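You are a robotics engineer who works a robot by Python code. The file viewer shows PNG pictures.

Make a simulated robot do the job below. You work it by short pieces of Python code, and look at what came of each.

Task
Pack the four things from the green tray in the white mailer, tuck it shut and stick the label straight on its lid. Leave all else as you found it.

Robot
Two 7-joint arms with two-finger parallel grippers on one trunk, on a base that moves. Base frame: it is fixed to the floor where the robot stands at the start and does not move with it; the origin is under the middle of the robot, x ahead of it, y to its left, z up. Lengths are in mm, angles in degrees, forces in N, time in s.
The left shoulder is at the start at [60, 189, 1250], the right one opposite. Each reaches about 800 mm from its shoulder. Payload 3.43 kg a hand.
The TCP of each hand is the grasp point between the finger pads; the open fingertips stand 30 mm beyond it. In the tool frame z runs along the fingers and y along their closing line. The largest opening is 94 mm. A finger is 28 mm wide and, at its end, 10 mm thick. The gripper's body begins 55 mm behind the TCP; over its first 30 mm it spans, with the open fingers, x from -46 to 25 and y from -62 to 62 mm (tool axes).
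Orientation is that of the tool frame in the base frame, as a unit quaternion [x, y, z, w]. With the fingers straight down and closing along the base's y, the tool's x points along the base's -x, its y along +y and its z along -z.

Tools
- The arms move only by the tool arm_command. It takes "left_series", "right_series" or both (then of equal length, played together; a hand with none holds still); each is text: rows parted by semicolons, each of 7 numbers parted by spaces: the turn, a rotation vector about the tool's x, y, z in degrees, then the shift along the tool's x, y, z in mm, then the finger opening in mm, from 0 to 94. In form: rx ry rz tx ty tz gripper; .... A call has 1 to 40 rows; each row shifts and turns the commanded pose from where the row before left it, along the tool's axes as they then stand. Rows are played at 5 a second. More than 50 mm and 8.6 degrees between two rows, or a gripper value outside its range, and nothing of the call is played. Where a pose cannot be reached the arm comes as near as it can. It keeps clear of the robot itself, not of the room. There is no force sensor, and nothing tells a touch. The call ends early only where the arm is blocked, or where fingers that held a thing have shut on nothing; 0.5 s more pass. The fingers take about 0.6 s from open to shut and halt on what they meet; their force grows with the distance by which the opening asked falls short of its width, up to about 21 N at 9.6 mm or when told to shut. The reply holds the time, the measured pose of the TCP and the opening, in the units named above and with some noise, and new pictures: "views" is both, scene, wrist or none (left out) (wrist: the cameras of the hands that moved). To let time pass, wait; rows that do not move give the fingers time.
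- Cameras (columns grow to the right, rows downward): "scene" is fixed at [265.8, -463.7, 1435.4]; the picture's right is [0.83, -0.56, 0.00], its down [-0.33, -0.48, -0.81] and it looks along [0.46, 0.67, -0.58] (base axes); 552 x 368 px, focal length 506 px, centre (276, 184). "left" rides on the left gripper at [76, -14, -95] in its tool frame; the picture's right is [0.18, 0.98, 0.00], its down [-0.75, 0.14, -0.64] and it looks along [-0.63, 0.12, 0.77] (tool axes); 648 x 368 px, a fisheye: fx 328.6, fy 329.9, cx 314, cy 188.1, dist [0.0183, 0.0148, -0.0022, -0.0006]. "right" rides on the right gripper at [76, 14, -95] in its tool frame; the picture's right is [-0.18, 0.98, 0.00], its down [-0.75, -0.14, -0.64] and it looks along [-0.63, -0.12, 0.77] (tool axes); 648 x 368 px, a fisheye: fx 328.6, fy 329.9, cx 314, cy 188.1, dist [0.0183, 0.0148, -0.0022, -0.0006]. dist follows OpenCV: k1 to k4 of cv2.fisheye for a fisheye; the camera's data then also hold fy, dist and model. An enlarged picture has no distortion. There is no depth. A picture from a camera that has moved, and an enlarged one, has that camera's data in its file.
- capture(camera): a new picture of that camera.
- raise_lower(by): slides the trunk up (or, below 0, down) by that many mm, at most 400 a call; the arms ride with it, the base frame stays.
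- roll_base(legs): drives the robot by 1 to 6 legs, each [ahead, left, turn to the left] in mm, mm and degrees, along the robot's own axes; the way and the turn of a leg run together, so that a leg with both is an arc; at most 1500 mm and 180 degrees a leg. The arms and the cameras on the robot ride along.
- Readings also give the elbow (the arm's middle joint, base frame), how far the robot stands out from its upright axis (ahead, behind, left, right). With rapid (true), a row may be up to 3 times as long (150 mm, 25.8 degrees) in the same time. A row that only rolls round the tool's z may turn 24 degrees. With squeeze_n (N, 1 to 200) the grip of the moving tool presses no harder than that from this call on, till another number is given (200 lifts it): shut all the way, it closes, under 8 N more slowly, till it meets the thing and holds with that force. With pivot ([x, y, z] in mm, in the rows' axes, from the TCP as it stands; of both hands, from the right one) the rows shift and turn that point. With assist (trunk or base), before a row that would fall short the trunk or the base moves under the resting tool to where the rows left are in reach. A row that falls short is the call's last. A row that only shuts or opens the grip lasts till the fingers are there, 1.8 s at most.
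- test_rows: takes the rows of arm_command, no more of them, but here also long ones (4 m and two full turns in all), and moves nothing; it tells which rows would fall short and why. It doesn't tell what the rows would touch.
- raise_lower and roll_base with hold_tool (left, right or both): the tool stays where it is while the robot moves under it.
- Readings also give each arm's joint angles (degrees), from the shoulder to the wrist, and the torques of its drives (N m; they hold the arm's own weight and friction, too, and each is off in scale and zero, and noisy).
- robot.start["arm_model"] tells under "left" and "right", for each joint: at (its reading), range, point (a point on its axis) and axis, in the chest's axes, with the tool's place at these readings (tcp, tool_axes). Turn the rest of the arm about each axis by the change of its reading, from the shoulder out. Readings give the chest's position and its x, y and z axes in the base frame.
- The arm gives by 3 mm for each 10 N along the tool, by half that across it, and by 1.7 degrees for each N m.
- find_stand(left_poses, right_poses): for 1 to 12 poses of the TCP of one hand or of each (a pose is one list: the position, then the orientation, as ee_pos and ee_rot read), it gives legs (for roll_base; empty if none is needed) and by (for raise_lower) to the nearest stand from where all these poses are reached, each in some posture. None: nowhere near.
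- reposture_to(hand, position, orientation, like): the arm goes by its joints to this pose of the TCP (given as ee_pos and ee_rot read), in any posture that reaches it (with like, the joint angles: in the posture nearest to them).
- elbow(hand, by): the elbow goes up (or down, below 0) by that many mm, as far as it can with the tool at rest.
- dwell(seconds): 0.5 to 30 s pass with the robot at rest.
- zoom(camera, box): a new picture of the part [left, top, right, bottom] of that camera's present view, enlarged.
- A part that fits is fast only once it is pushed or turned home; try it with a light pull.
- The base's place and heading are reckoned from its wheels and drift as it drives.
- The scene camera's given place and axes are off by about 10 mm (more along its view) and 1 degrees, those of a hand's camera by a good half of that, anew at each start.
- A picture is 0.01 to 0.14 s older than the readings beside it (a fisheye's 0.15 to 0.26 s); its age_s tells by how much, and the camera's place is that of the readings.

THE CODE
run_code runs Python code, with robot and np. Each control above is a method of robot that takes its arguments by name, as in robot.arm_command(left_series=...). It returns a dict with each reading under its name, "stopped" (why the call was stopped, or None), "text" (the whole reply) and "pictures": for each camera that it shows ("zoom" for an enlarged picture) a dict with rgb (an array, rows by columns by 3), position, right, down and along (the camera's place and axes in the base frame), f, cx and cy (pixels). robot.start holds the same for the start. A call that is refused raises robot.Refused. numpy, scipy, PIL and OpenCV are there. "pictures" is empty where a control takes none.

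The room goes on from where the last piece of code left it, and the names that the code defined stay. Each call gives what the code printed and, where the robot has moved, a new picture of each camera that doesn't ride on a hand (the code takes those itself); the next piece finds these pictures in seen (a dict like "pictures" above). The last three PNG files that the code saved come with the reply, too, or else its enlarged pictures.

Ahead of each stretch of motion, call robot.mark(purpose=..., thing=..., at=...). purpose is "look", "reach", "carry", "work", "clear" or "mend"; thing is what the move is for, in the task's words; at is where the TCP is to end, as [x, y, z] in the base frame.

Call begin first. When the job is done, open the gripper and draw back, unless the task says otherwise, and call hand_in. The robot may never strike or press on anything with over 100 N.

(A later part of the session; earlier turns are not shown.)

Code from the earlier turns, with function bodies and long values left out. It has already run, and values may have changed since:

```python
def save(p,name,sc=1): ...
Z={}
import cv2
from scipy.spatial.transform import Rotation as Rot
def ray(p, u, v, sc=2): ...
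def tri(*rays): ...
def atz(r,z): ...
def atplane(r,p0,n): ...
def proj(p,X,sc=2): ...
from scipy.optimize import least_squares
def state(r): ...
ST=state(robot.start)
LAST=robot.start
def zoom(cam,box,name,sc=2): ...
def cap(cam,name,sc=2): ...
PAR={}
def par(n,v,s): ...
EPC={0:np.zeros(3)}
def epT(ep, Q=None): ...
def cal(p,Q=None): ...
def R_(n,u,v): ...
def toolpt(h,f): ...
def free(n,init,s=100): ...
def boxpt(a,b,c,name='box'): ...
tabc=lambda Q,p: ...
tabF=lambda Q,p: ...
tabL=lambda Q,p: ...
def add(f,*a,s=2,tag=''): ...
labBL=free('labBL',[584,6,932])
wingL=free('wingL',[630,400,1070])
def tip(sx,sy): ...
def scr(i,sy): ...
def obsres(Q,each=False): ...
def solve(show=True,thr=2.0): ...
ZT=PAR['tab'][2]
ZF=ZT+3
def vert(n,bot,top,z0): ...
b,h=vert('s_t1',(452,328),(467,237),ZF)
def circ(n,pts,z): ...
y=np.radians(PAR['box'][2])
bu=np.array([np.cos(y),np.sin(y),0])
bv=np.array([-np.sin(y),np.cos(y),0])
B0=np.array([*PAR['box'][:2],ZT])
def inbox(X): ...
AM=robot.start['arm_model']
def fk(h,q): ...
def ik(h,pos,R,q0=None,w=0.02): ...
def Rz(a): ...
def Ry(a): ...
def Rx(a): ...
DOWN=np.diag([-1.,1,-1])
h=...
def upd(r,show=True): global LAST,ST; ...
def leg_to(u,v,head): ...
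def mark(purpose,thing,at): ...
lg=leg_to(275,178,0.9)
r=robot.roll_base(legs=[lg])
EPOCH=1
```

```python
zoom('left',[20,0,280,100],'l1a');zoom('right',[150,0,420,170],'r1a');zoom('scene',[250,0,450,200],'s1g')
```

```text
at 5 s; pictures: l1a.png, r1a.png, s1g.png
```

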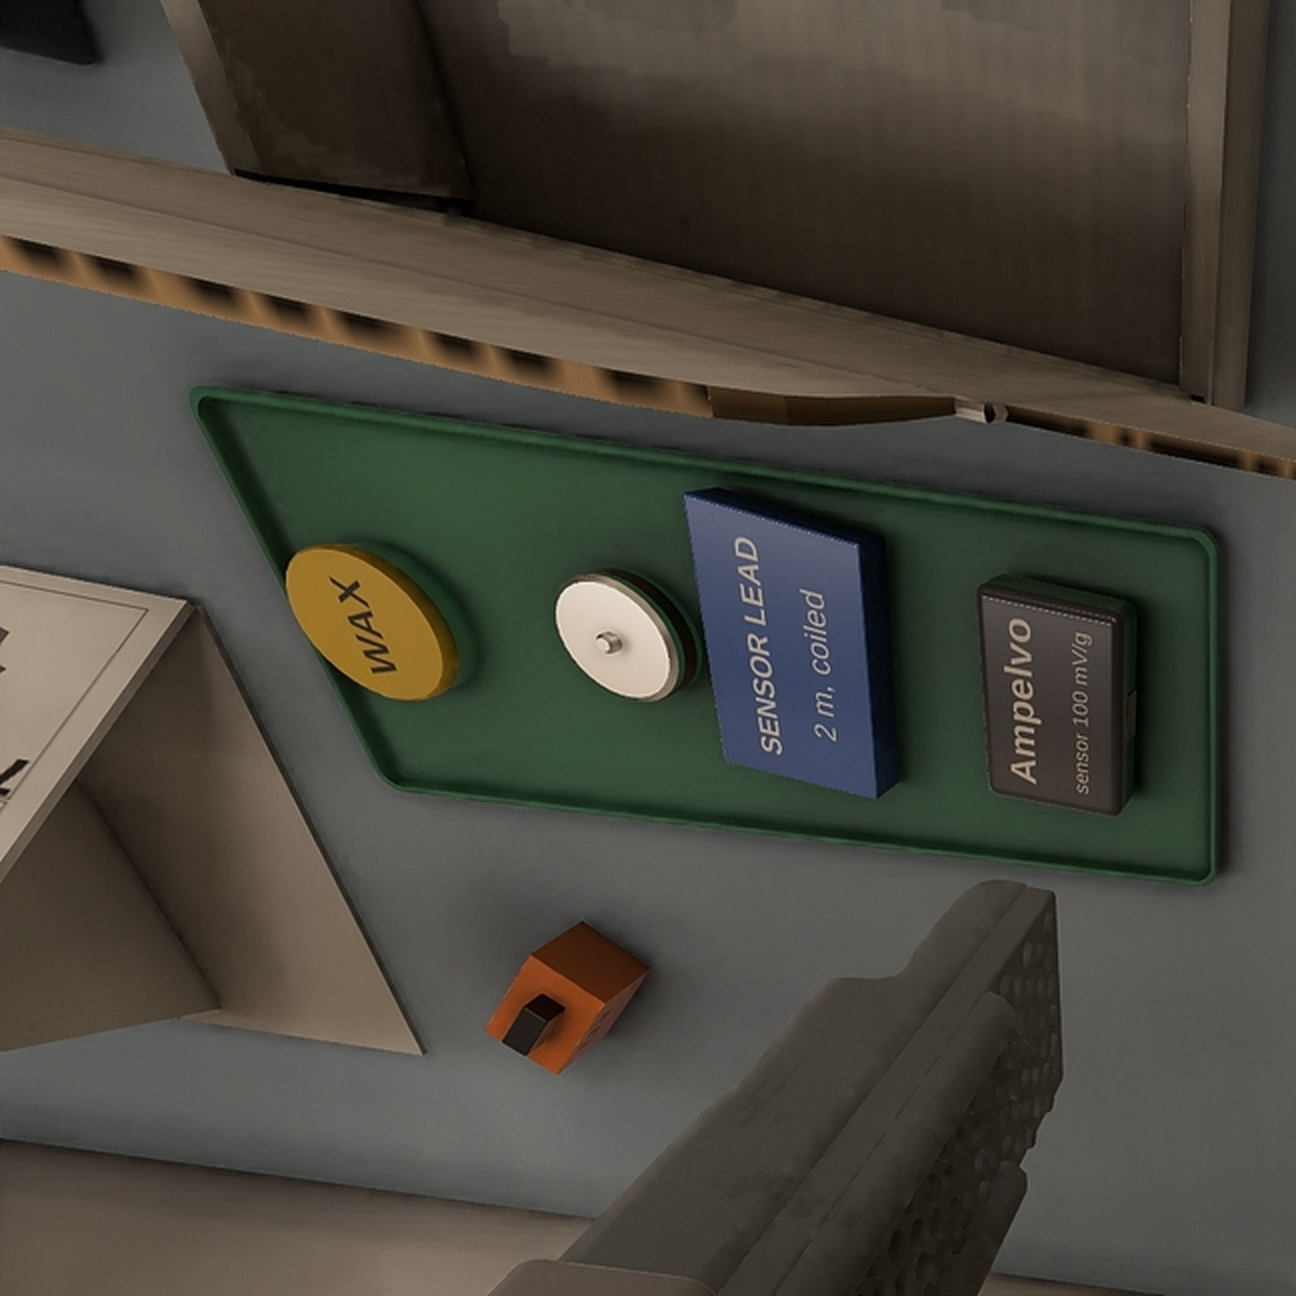

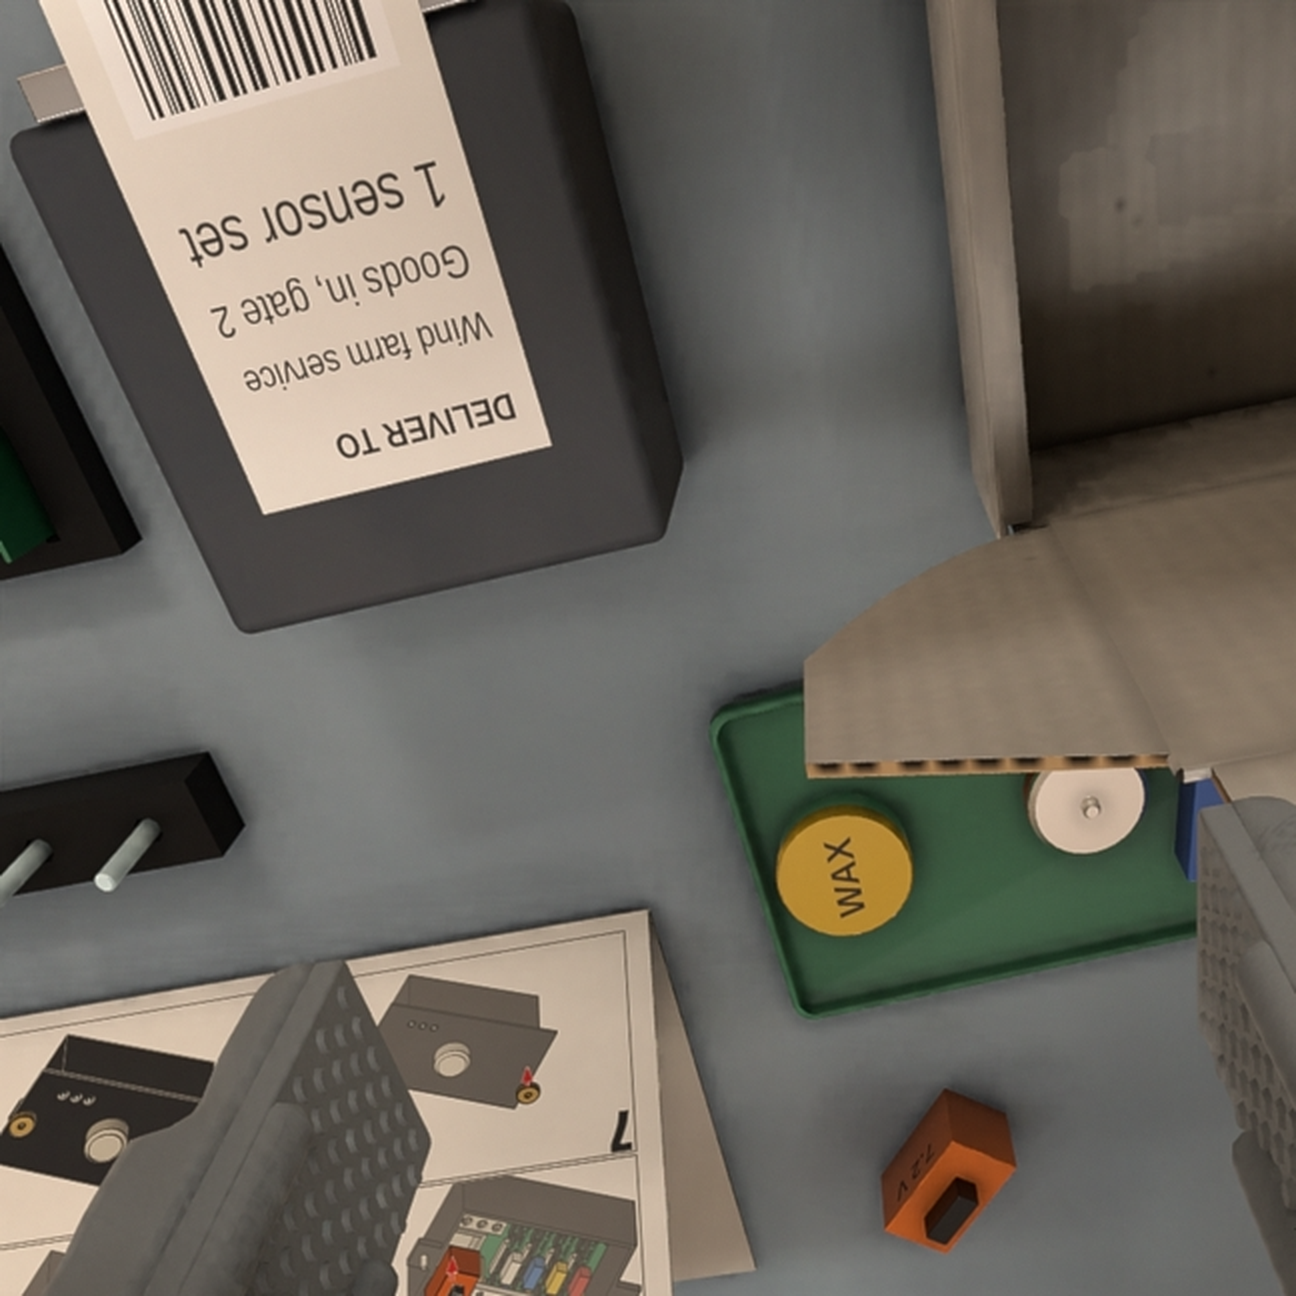

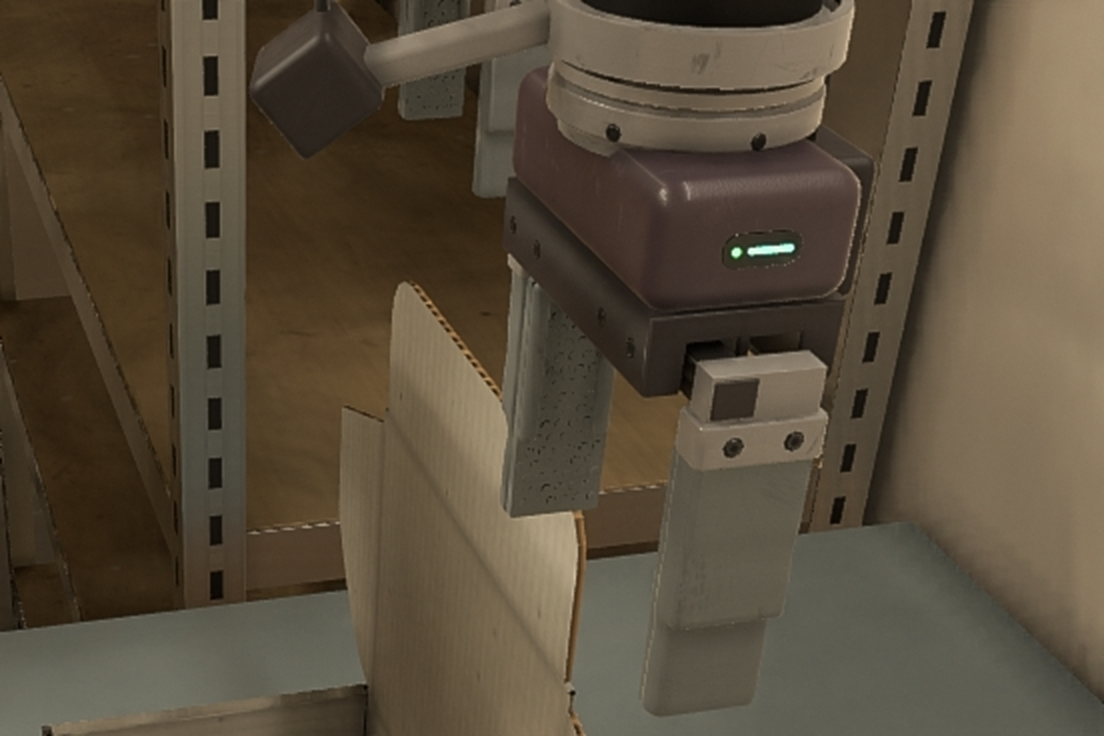

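```python
zoom('right',[380,0,648,160],'r1b');zoom('left',[0,0,400,230],'l1b');zoom('right',[140,0,300,30],'r1c')
```

```text
at 5 s; pictures: r1b.png, l1b.png, r1c.png
```

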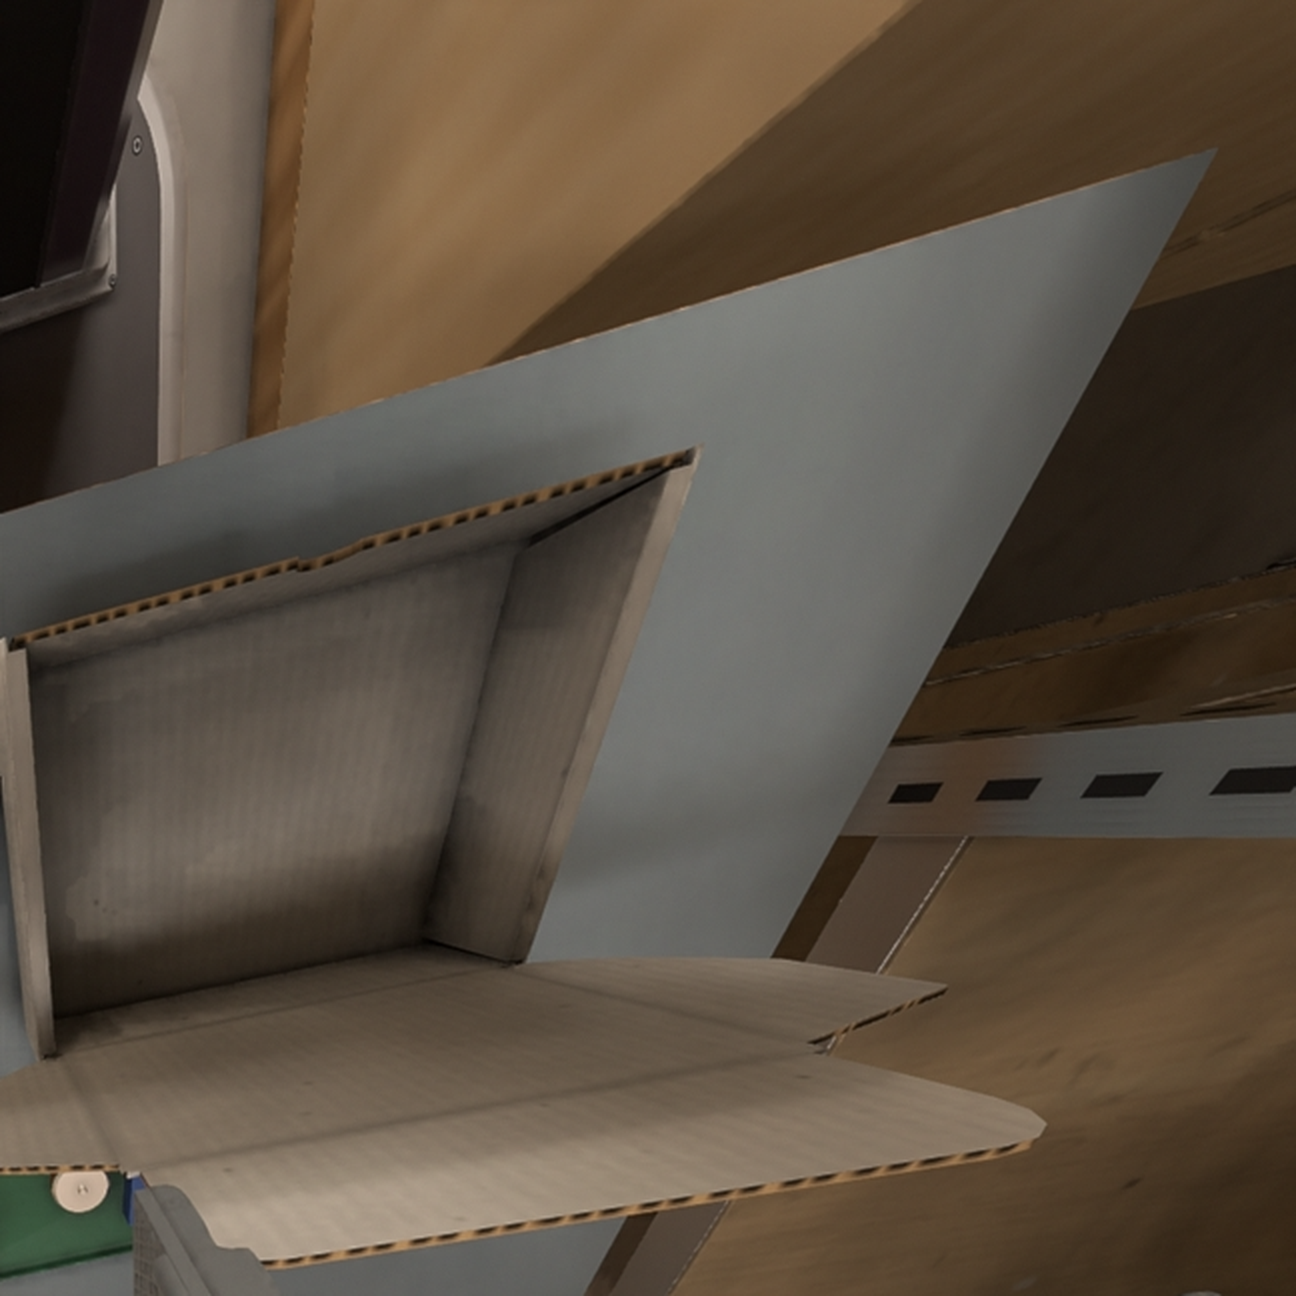

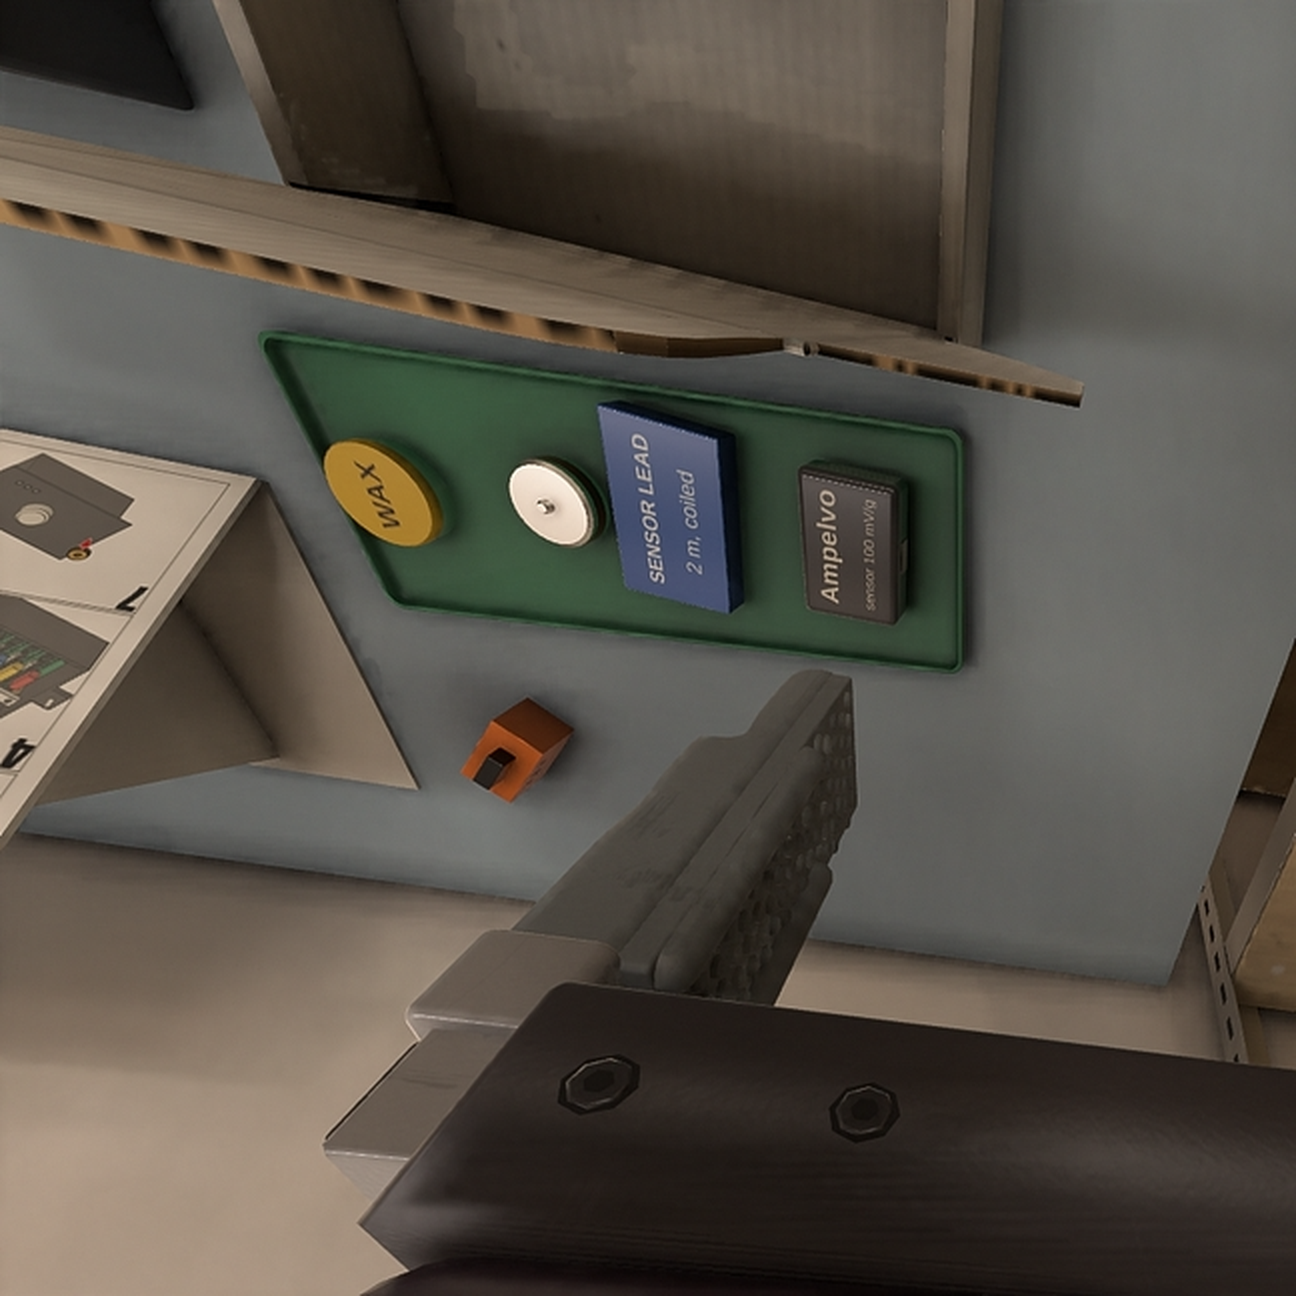

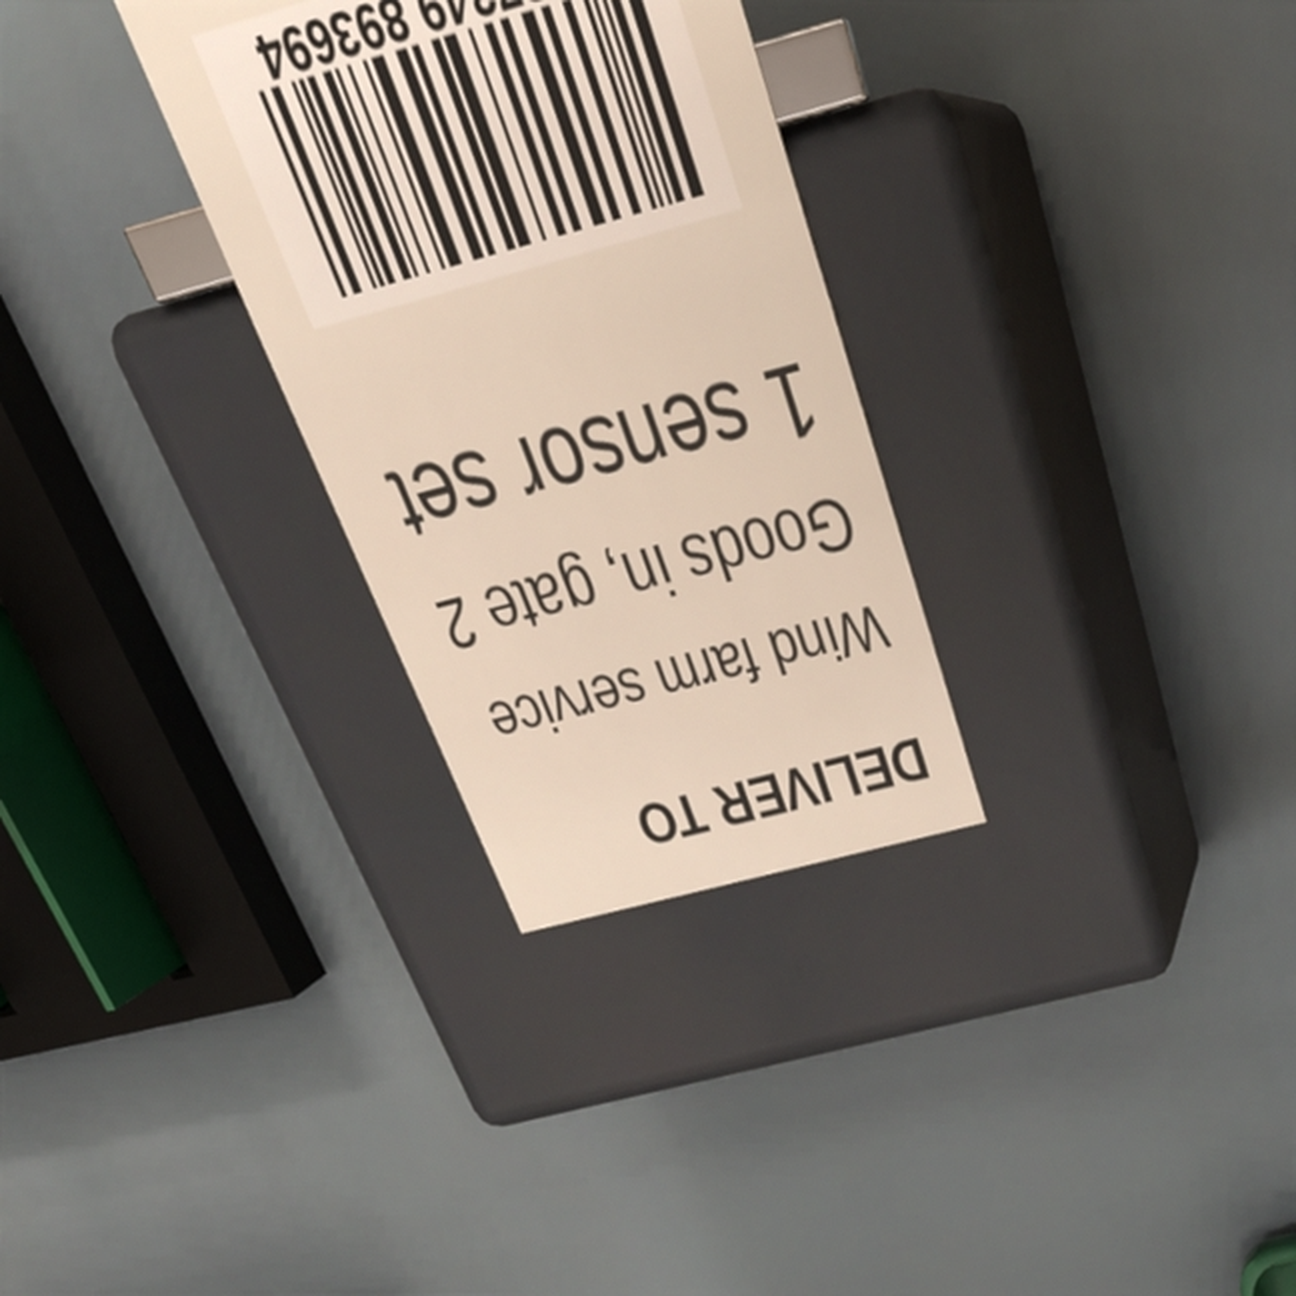

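```python
add(tabc,('r1b',1218,147),s=3,tag='tabc');add(tabF,('r1b',0,512),tag='tabF');add(tabL,('r1b',773,956),('l1b',1296,640),('l1b',1168,982),tag='tabL')
add(boxpt(0,-1,1),('r1b',-1,638),s=4,tag='FRt');add(boxpt(0,1,1),('r1b',704,443),s=3,tag='FLt');add(boxpt(1,-1,1),('r1a',1000,542),s=4,tag='BRt')
add(labBL,('r1c',987,822),s=3,tag='labBL')
labBR=free('labBR',[591,-62,932]);add(labBR,('r1c',521,934),('r_lab',367,956),s=3,tag='labBR')
bar=free('bar',[496,23,932]);add(bar,('r1c',843,20),('r_lab',987,589),('lab',150,683),s=4,tag='bar')
bc=free('barc',[500,5,932]);add(bc,('r1c',704,194),('r_lab',808,639),s=3,tag='barc')
add(wingL,('r1b',947,984),('l1b',1081,397),tag='wingL')
wingR=free('wingR',[628,70,1053]);add(wingR,('s_w',629,418),('r1a',806,763),tag='wingR')
bl1=free('bl1',[767,181,883]);add(bl1,('s_t1',718,567),('l1a',726,760),tag='bl1')
bl2=free('bl2',[770,235,883]);add(bl2,('s_t1',614,382),('l1a',877,799),tag='bl2')
stud=free('stud',[733,148,882]);add(stud,('s_t2',347,123),('l1a',604,644),('r1a',1091,811),s=3,tag='stud')
b1=free('bat1',[880,70,895]);add(b1,('tray',914,371),('l1a',604,1003),('r1a',1017,1165),tag='bat1')
b2=free('bat2',[880,50,895]);add(b2,('tray',907,428),('l1a',531,955),('r1a',952,1142),tag='bat2')
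b3=free('bat3',[910,50,895]);add(b3,('tray',1077,417),('l1a',558,1074),('r1a',946,1253),tag='bat3')
par('bat4',[880,50],100);add(lambda Q,p:np.r_[Q['bat4'],Q['tab'][2]],('tray',881,494),('l1a',582,921),('r1a',945,1089),tag='bat4')
add(toolpt('right',lambda Q,o:[14,-o/2-10,30]),('s1g',650,719),s=4,tag='stip');add(toolpt('right',lambda Q,o:[-14,-o/2-10,30]),('s1g',755,706),s=4,tag='stip')
add(toolpt('right',tip(1,1)),('s1g',511,517),s=2,tag='stip');add(toolpt('right',tip(-1,1)),('s1g',598,507),s=2,tag='stip')
add(toolpt('left',tip(1,1)),('s1g',403,120),s=2,tag='stip');add(toolpt('left',tip(-1,1)),('s1g',462,116),s=2,tag='stip')
for (i,sy),a in [((2,-1),(631,347)),((1,-1),(602,317)),((1,1),(536,248)),((2,1),(513,224))]: add(toolpt('right',scr(i,sy)),('s1g',*a),s=2,tag='sscr')
solve()
ZT=PAR['tab'][2];ZF=ZT+3
zb=(PAR['bl1'][2]+PAR['bl2'][2])/2
X=np.array([atz(R_('l1a',*q),zb) for q in [(726,760),(877,799),(858,545),(684,494)]]);print('blue',X,X.mean(0))
print(tri(R_('s_t1',467,237),R_('l1a',989,793)))
X=np.array([atz(R_('l1a',*q),ZF+25) for q in [(989,793),(1121,817),(1121,622),(976,586)]]);print('black',X,X.mean(0))
print('wax',circ('r1a',[(777,875),(845,812),(912,872),(845,936)],ZF+20),circ('s_t2',[(473,425),(500,375),(565,355),(650,379),(710,430),(728,485),(700,532),(635,552),(550,530),(495,485)],ZF+20))
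A,b=epT(1);t,R,o=ST['right']
for q in [(250,92),(306,158),(385,95),(330,2),(262,48),(876,165),(815,125),(551,20),(853,20)]:
    X=atplane(R_('s1g',*q),A@(t+R@[0,15 if q[0]<500 else 0,0])+b,A@R[:,1]); print(q,R.T@(A.T@(X-b)-t))
```

```text
scene [0.9, -0.14, -0.73, 0.22, -1.89, 1.85] +- [0.1, 0.1, 0.1, 1.3, 1.2, 1.6]
left [-0.01, -0.34, -0.09, 0.76, 4.15, 6.89] +- [0.1, 0.1, 0.1, 0.2, 0.5, 0.8]
right [0.24, 0.14, 0.48, 3.27, -2.09, -8.21] +- [0.1, 0.1, 0.1, 0.2, 0.5, 0.8]
box [469.53, 237.52, 0.86, 239.29, 154.88, 74.95] +- [0.7, 0.7, 0.1, 0.8, 0.7, 0.6]
tab [418.63, 554.48, 859.69, 0.71] +- [1.0, 1.5, 1.0, 0.1]
labBL [585.02, 13.25, 934.52] +- [0.9, 0.6, 0.9]
wingL [620.73, 410.15, 1054.15] +- [1.1, 0.9, 1.0]
doorc [338.21, 522.44, 5.81] +- [3.0, 3.5, 5.9]
hingeR [624.43, 132.08, 934.79] +- [1.2, 0.9, 1.1]
tip [13.77, 0.95, 29.67] +- [0.2, 0.4, 0.6]
scr [23.92, 22.0, 40.04, -64.49] +- [0.4, 0.2, 0.3, 0.7]
ep1 [-0.1, -0.0, -0.06, -4.76, -6.33, 0.71] +- [0.1, 0.1, 0.1, 1.5, 1.4, 0.8]
labBR [587.78, -63.12, 934.25] +- [1.1, 0.8, 1.2]
bar [494.89, 21.92, 933.82] +- [0.8, 0.6, 1.0]
barc [507.87, -1.31, 934.45] +- [0.8, 0.6, 1.1]
wingR [624.91, 68.84, 1053.92] +- [1.0, 0.7, 0.9]
bl1 [762.79, 179.97, 884.61] +- [1.4, 1.0, 1.2]
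bl2 [766.09, 234.05, 884.75] +- [1.4, 1.0, 1.2]
stud [729.68, 147.54, 886.02] +- [1.4, 1.0, 1.3]
bat1 [874.29, 111.56, 893.62] +- [1.8, 1.1, 1.4]
bat2 [856.75, 87.82, 893.4] +- [1.8, 1.1, 1.3]
bat3 [917.91, 79.2, 892.97] +- [2.0, 1.2, 1.4]
bat4 [856.2, 87.89] +- [1.8, 1.1]
  res l_tl (1296, 846) tabF [-11.9]
  res r_box (680, 872) tabL [5.9]
  res l1b (1081, 397) wingL [ 1.5 -4.4]
cost 42.24528328478767 277
blue [[762.8 180.  884.7]
 [766.1 234.  884.7]
 [682.5 238.4 884.7]
 [679.4 184.8 884.7]] [722.7 209.3 884.7]
(array([752.9, 278.4, 889.9]), array([0.4, 0.4]))
black [[754.1 277.5 887.7]
 [753.  327.  887.7]
 [687.  325.5 887.7]
 [686.1 277.2 887.7]] [720.  301.8 887.7]
wax (array([740.9,  63.2]), np.float64(47.04594724068637)) (array([741.2,  61.8]), np.float64(45.81510534995984))
(250, 92) [ 100.5   15.  -111.3]
(306, 158) [ 86.9  15.  -94.9]
(385, 95) [  68.1   15.  -108.5]
(330, 2) [  82.    15.  -130.4]
(262, 48) [  97.7   15.  -121.1]
(876, 165) [-55.1  -0.  -87.8]
(815, 125) [-36.4  -0.  -99. ]
(551, 20) [  34.4   -0.  -127.7]
(853, 20) [ -41.6    0.  -123.5]
at 5 s; pictures: none, as the robot has not moved
```

```python
from scipy.spatial.transform import Slerp
from scipy.ndimage import gaussian_filter1d
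def cur(h):
    A,b=epT(EPOCH); return A@ST[h][0]+b, A@ST[h][1]
GRIP={'left':94.,'right':94.}
CMD={h:cur(h) for h in ('left','right')}
def dense(h,wps,rad=18,start=None):
    p0,R0=start or CMD[h]; W=[(np.array(p0,float),R0,GRIP[h])]
    for w in wps:
        W.append((np.array(w[0],float),W[-1][1] if len(w)<2 or w[1] is None else w[1],W[-1][2] if len(w)<3 else w[2]))
    Ps=[W[0][0]];Qs=[Rot.from_matrix(W[0][1]).as_quat()];Gs=[W[0][2]]
    for a,b in zip(W[:-1],W[1:]):
        ang=np.degrees(Rot.from_matrix(a[1].T@b[1]).magnitude()); n=max(1,int(np.ceil(max(np.linalg.norm(b[0]-a[0]),ang))))
        s=np.arange(1,n+1)/n; q=Slerp([0,1],Rot.from_matrix([a[1],b[1]]))(s).as_quat()
        for k in range(n):
            Ps.append(a[0]+(b[0]-a[0])*s[k]); Qs.append(q[k] if q[k]@Qs[-1]>0 else -q[k]); Gs.append(a[2]+(b[2]-a[2])*s[k])
    X=np.c_[Ps,Qs]
    if rad and len(wps)>1:
        m=min(len(X)-1,int(4*rad)); Xp=np.r_[2*X[0]-X[m:0:-1],X,2*X[-1]-X[-2:-m-2:-1]]
        Y=gaussian_filter1d(Xp,rad,axis=0,mode='nearest',truncate=m/rad)[m:-m]; Y[0]=X[0];Y[-1]=X[-1];X=Y
    return X[:,:3],Rot.from_quat(X[:,3:]),np.array(Gs)
def path(h,wps,step=42,astep=8,rad=18,n=None,start=None,ease=True):
    Pp,Q,G=dense(h,wps,rad,start)
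    c=np.r_[0,np.cumsum(np.maximum(np.linalg.norm(np.diff(Pp,axis=0),axis=1)/step,np.degrees((Q[:-1].inv()*Q[1:]).magnitude())/astep)+1e-9)]
    def prof(N):
        k=np.arange(N); return np.minimum(1,np.minimum((k+1)/2.5,(N-k)/3.2)) if ease else np.ones(N)
    N=1
    while prof(N).sum()<c[-1]: N+=1
    N=max(N,n or 0); s=np.cumsum(prof(N)); s=np.minimum(s/s[-1]*c[-1],c[-1])
    Rr=Slerp(c,Q)(s).as_matrix()
    return [(np.array([np.interp(x,c,Pp[:,j]) for j in range(3)]),Rr[i],float(np.interp(x,c,G))) for i,x in enumerate(s)]
def rows(h,poses,start=None):
    p,R=start or CMD[h]; out=[]
    for p2,R2,g in poses:
        r=np.degrees(Rot.from_matrix(R.T@R2).as_rotvec()); t=R.T@(p2-p); p,R=p2,R2
        out.append(' '.join('%.3f'%v for v in [*r,*t])+' %.1f'%g)
    return '; '.join(out)
def pad(L,R):
    d={h:list(x) for h,x in (('left',L),('right',R)) if x}
    n=max(len(x) for x in d.values())
    for h in d: d[h]+=[d[h][-1]]*(n-len(d[h]))
    return d,n
def test(L=None,R=None):
    d,n=pad(L,R); k=int(np.ceil(n/40))
    r=robot.test_rows(**{h+'_series':rows(h,x[::-1][::k][::-1]) for h,x in d.items()}); print(n,'rows:',r['text']); return r
def play(L=None,R=None,**kw):
    d,n=pad(L,R)
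    for i in range(0,n,40):
        r=robot.arm_command(**{h+'_series':rows(h,x[i:i+40]) for h,x in d.items()},**kw)
        for h,x in d.items(): e=x[i:i+40][-1]; CMD[h]=(e[0],e[1]); GRIP[h]=e[2]
        upd(r)
        for h in d:
            p,Rm=cur(h); print('  err',h,p-CMD[h][0],np.round(np.degrees(Rot.from_matrix(Rm@CMD[h][1].T).as_rotvec()),2).tolist())
        if r['stopped']:
            print(r['text'])
            for h in d: CMD[h]=cur(h)
            raise RuntimeError('stopped')
    return r
def grip(h,g): return [(CMD[h][0],CMD[h][1],g)]
RW=Rz(90)@DOWN
pa=path('right',[((690,52,1150),Rz(45)@DOWN,84),((741,62,1060),RW,72),((741,62,965),RW,66)])
test(R=pa)
```

```text
15 rows: every row is in reach
at 5 s; pictures: scene
```

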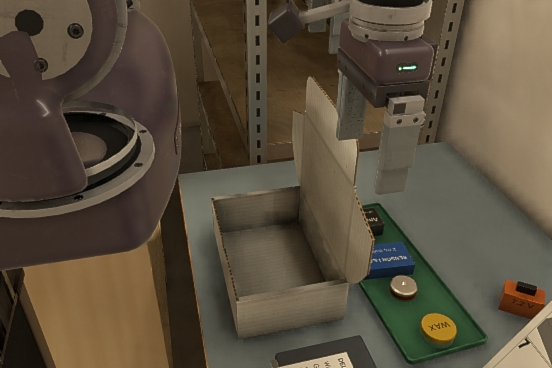

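```python
from scipy.spatial import cKDTree
def boxcloud(lo,hi,d=4):
    g=[np.linspace(a,b,max(2,int(np.ceil(abs(b-a)/d))+1)) for a,b in zip(lo,hi)]
    X=np.stack(np.meshgrid(*g,indexing='ij'),-1); m=np.ones(X.shape[:3],bool); m[1:-1,1:-1,1:-1]=False
    return X[m]
def handcloud(h,o):
    s=1 if h=='right' else -1; c=[]
    for sy in (-1,1):
        c+=[boxcloud((-14,sy*o/2,5),(14,sy*(o/2+10),30),2.5),boxcloud((-14,sy*o/2,-55),(14,sy*(o/2+15),5))]
    c+=[boxcloud((-25,-50,-105),(25,50,-55),6),boxcloud((-50,-25,-105),(-25,25,-65),6),boxcloud((66,s*15-16,-131),(102,s*15+16,-92),6),boxcloud((30,s*8-8,-130),(70,s*8+8,-108),6)]
    a=np.linspace(0,2*np.pi,36,endpoint=False)
    c+=[np.c_[39*np.cos(a),39*np.sin(a),np.full(36,z)] for z in np.arange(-245,-100,8)]
    return np.concatenate(c)
def setbox(name='box'):
    global B0,RB,HINGE
    RB=Rz(PAR[name][2]); B0=np.array([*PAR[name][:2],PAR['tab'][2]]); HINGE=B0+RB@[154.6,0,75.3]
setbox()
WING=np.array([(0,2),(10,2),(30,17),(52,45),(63,65),(63,119.5),(0,143)],float)
def polypts(poly,d=3):
    g=np.stack(np.meshgrid(np.arange(poly[:,0].min(),poly[:,0].max()+.1,d),np.arange(poly[:,1].min(),poly[:,1].max()+.1,d)),-1).reshape(-1,2)
    ins=np.array([cv2.pointPolygonTest(poly.astype(np.float32),(float(a),float(b)),False)>=0 for a,b in g])
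    e=np.concatenate([np.linspace(a,b,int(np.linalg.norm(b-a)/2)+2) for a,b in zip(poly,np.roll(poly,-1,0))])
    return np.r_[g[ins],e]
FLAP=np.array([(-104,0),(-104,44),(-97,60),(-80,67),(80,67),(97,60),(104,44),(104,0)],float)
LID=np.array([(-108.5,0),(-108.5,150),(108.5,150),(108.5,0)],float)
_W,_F,_L=polypts(WING),polypts(FLAP),polypts(LID)
def lidframe(c): return RB@Ry(-c)   # x: outward normal, y: lateral, z: along the lid
def lidparts(c=0,wr=0,wl=0,f=0,W=_W,F=_F,L=_L):
    Rl=lidframe(c); out={'lid':np.c_[0*L[:,0],L]}
    for nm,sg,t in (('wr',-1,wr),('wl',1,wl)):
        t=np.radians(t); out[nm]=np.c_[-W[:,0]*np.sin(t),sg*(108.5+W[:,0]*np.cos(t)),W[:,1]]
    t=np.radians(f); out['flap']=np.c_[-F[:,1]*np.sin(t),F[:,0],150+F[:,1]*np.cos(t)]
    return {k:HINGE+v@Rl.T for k,v in out.items()}
def statics():
    w=np.concatenate([boxcloud((0,-120,0),(3,120,75),3),boxcloud((152.5,-120,0),(155.5,120,75),3),boxcloud((0,-120,0),(155,-111.5,75),3),boxcloud((0,111.5,0),(155,120,75),3)])
    card=np.array([[757+169*t,v,860+262*t] for t in np.linspace(0,1,60) for v in np.arange(-300,-14,5)])
    return {'walls':B0+w@RB.T,'disp':boxcloud((494,-86,860),(616,37,935)),'card':card,'table':boxcloud((418,-300,830),(900,555,860),6),'rack':boxcloud((470,-300,860),(590,-130,965),6),'shelf':boxcloud((570,610,850),(630,650,1700),8),'door':boxcloud((0,515,800),(345,550,1800),10)}
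def trees(d): return {k:cKDTree(v) for k,v in d.items()}
TS=trees(statics()); TL=trees(lidparts())
def clear(h,poses,T=None,held=None,start=None,lim=60):
    T=T or {**TS,**TL}; res={k:(999,0) for k in T}; p0,R0=start or CMD[h]
    for i,(p,R,g) in enumerate(poses):
        C=handcloud(h,g if held is None else held)
        for pp in ((p+p0)/2,p):
            X=pp+C@R.T
            for k,t in T.items():
                d=t.query(X,distance_upper_bound=lim)[0].min()
                if d<res[k][0]: res[k]=(round(float(d),1),i)
        p0=p
    print(h,len(poses),'clear',{k:v for k,v in res.items() if v[0]<lim}); return min(v[0] for v in res.values())
m=clear('right',pa)
if m>12:
    mark('reach','wax tin',(741,62,897)); play(R=pa)
    cap('right','R2'); zoom('scene',[330,200,540,340],'s2')
```

```text
right 15 clear {'lid': (55.5, 5), 'wr': (43.5, 8), 'flap': (22.6, 1)}
t 8.7 stopped None chest [321.8, 67.7, 1358.7]
  left [ 674.7  423.9 1194.9] open 94.1 q [  9.1  19.8  18.4 109.9   0.   32.   -9.2] tq [-0.52, -10.91, -7.32, -4.41, -0.03, -0.24, -0.06]
  right [737.7  62.4 968.4] open 67.1 q [ -9.7  62.2  19.   82.9   0.6  15.7 -79.7] tq [0.06, -15.81, -9.4, -2.38, 0.02, 0.07, 0.05]
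  err right [-3.3  0.4  3.4] [0.09, -0.13, -0.29]
at 9 s; pictures: scene, R2.png, s2.png
```

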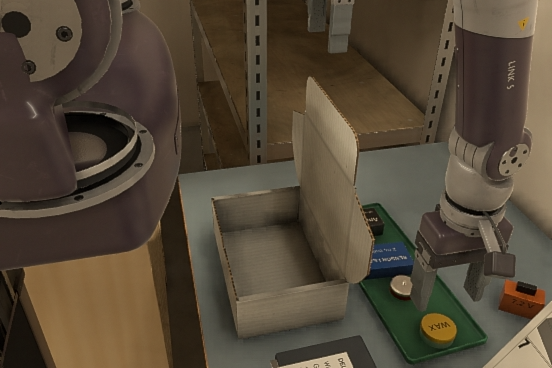

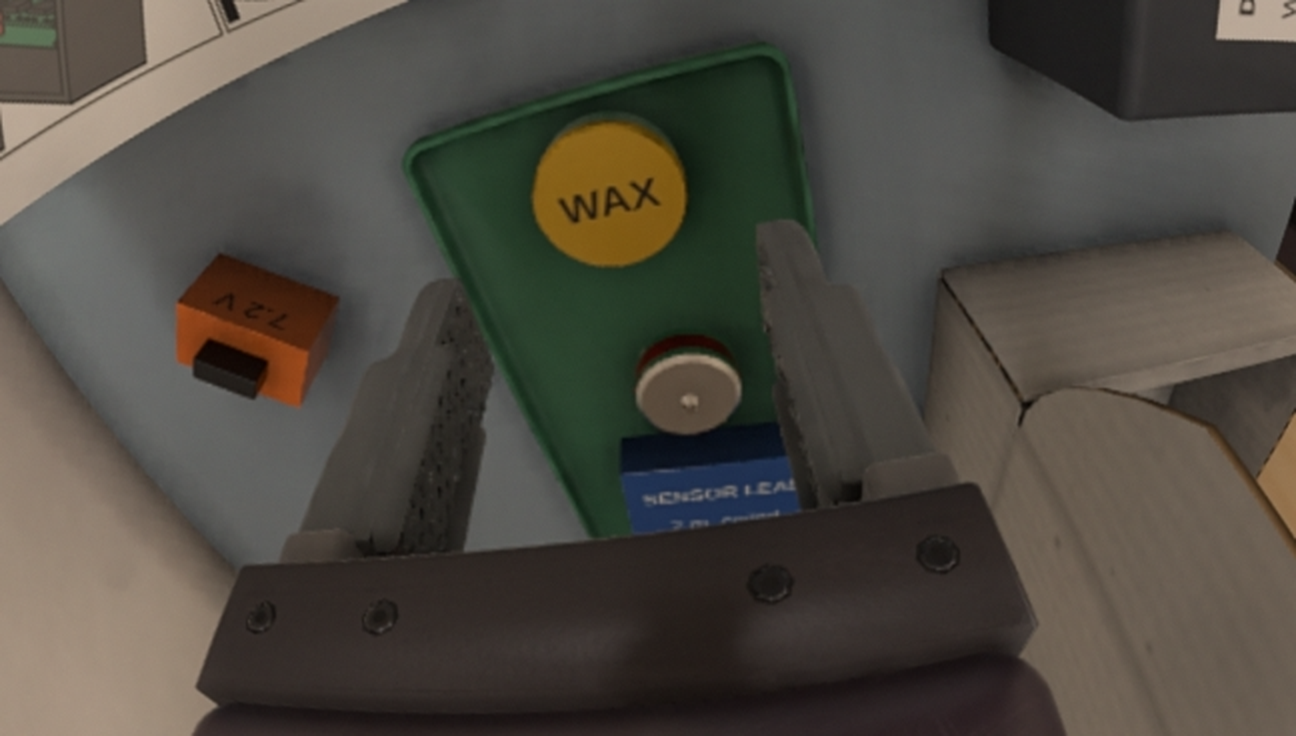

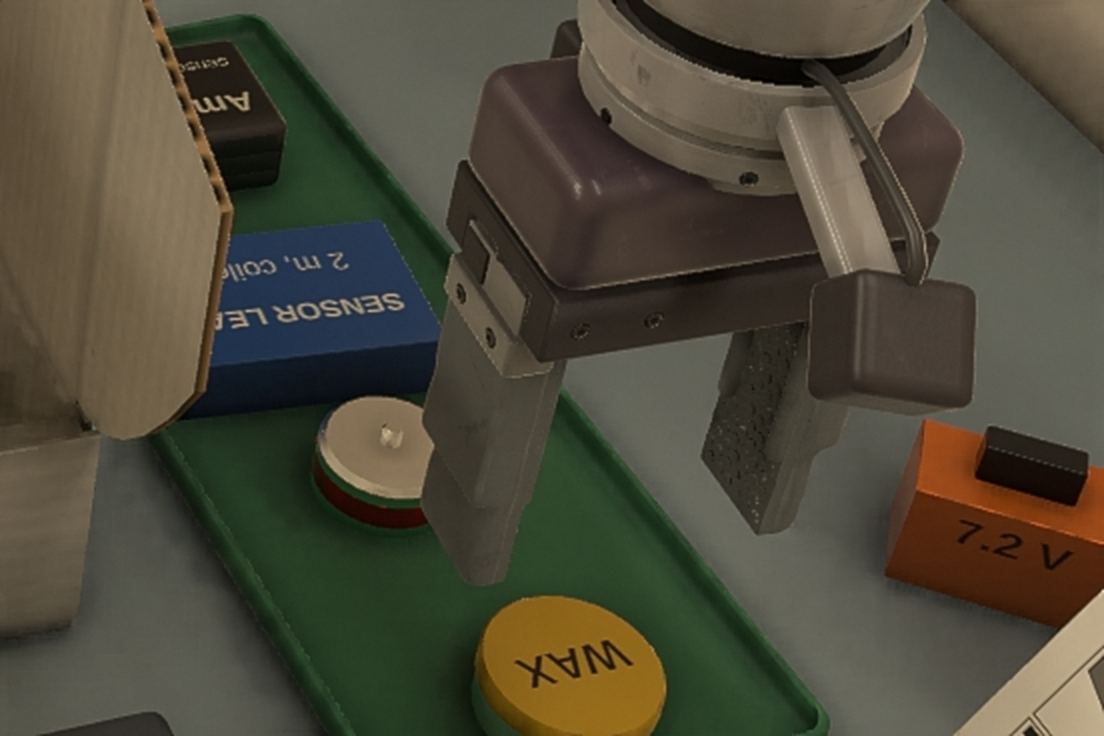

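```python
r=robot.capture(camera='right'); print(r.keys()); print(r['text'])
for n in ['L1','l1a','l1b','R1','r1a','r1b','R2']:
    p=Z[n]; t,R,o=p['st'][p['cam']]; print(n,p['position'],R.T@(p['position']-t))
print(r['pictures']['right']['position'])
for n in ['L0','R0']:
    p=Z[n]; t,R,o=p['st'][p['cam']]; print(n,p['position'],R.T@(p['position']-t), np.round(R.T@np.stack([p['right'],p['down'],p['along']],1),4).tolist())
zoom('right',[70,0,540,280],'r2')
```

```text
dict_keys(['stopped', 'text', 'taken', 'pictures'])
taken
L1 [ 713.7  171.3 1289.6] [ 74.7 -15.3 -94.8]
l1a [ 713.7  171.3 1289.6] [ 74.7 -15.3 -94.8]
l1b [ 713.7  171.3 1289.6] [ 74.7 -15.3 -94.8]
R1 [ 529.7 -110.3 1286.9] [ 76.   13.6 -94.6]
r1a [ 529.7 -110.3 1286.9] [ 76.   13.6 -94.6]
r1b [ 529.7 -110.3 1286.9] [ 76.   13.6 -94.6]
R2 [ 677.5 -266.8 1062.5] [ 76.1  14.  -95.3]
[ 677.5 -266.8 1062.5]
L0 [ 333.6  229.3 1181. ] [ 76.6 -15.8 -95.9] [[0.1845, -0.7534, -0.6311], [0.9828, 0.141, 0.1191], [-0.0008, -0.6423, 0.7665]]
R0 [ 255.2  -97.9 1178.6] [ 76.8  13.9 -95.1] [[-0.1867, -0.7526, -0.6314], [0.9824, -0.1428, -0.1203], [0.0004, -0.6428, 0.766]]
at 9 s; pictures: r2.png
```

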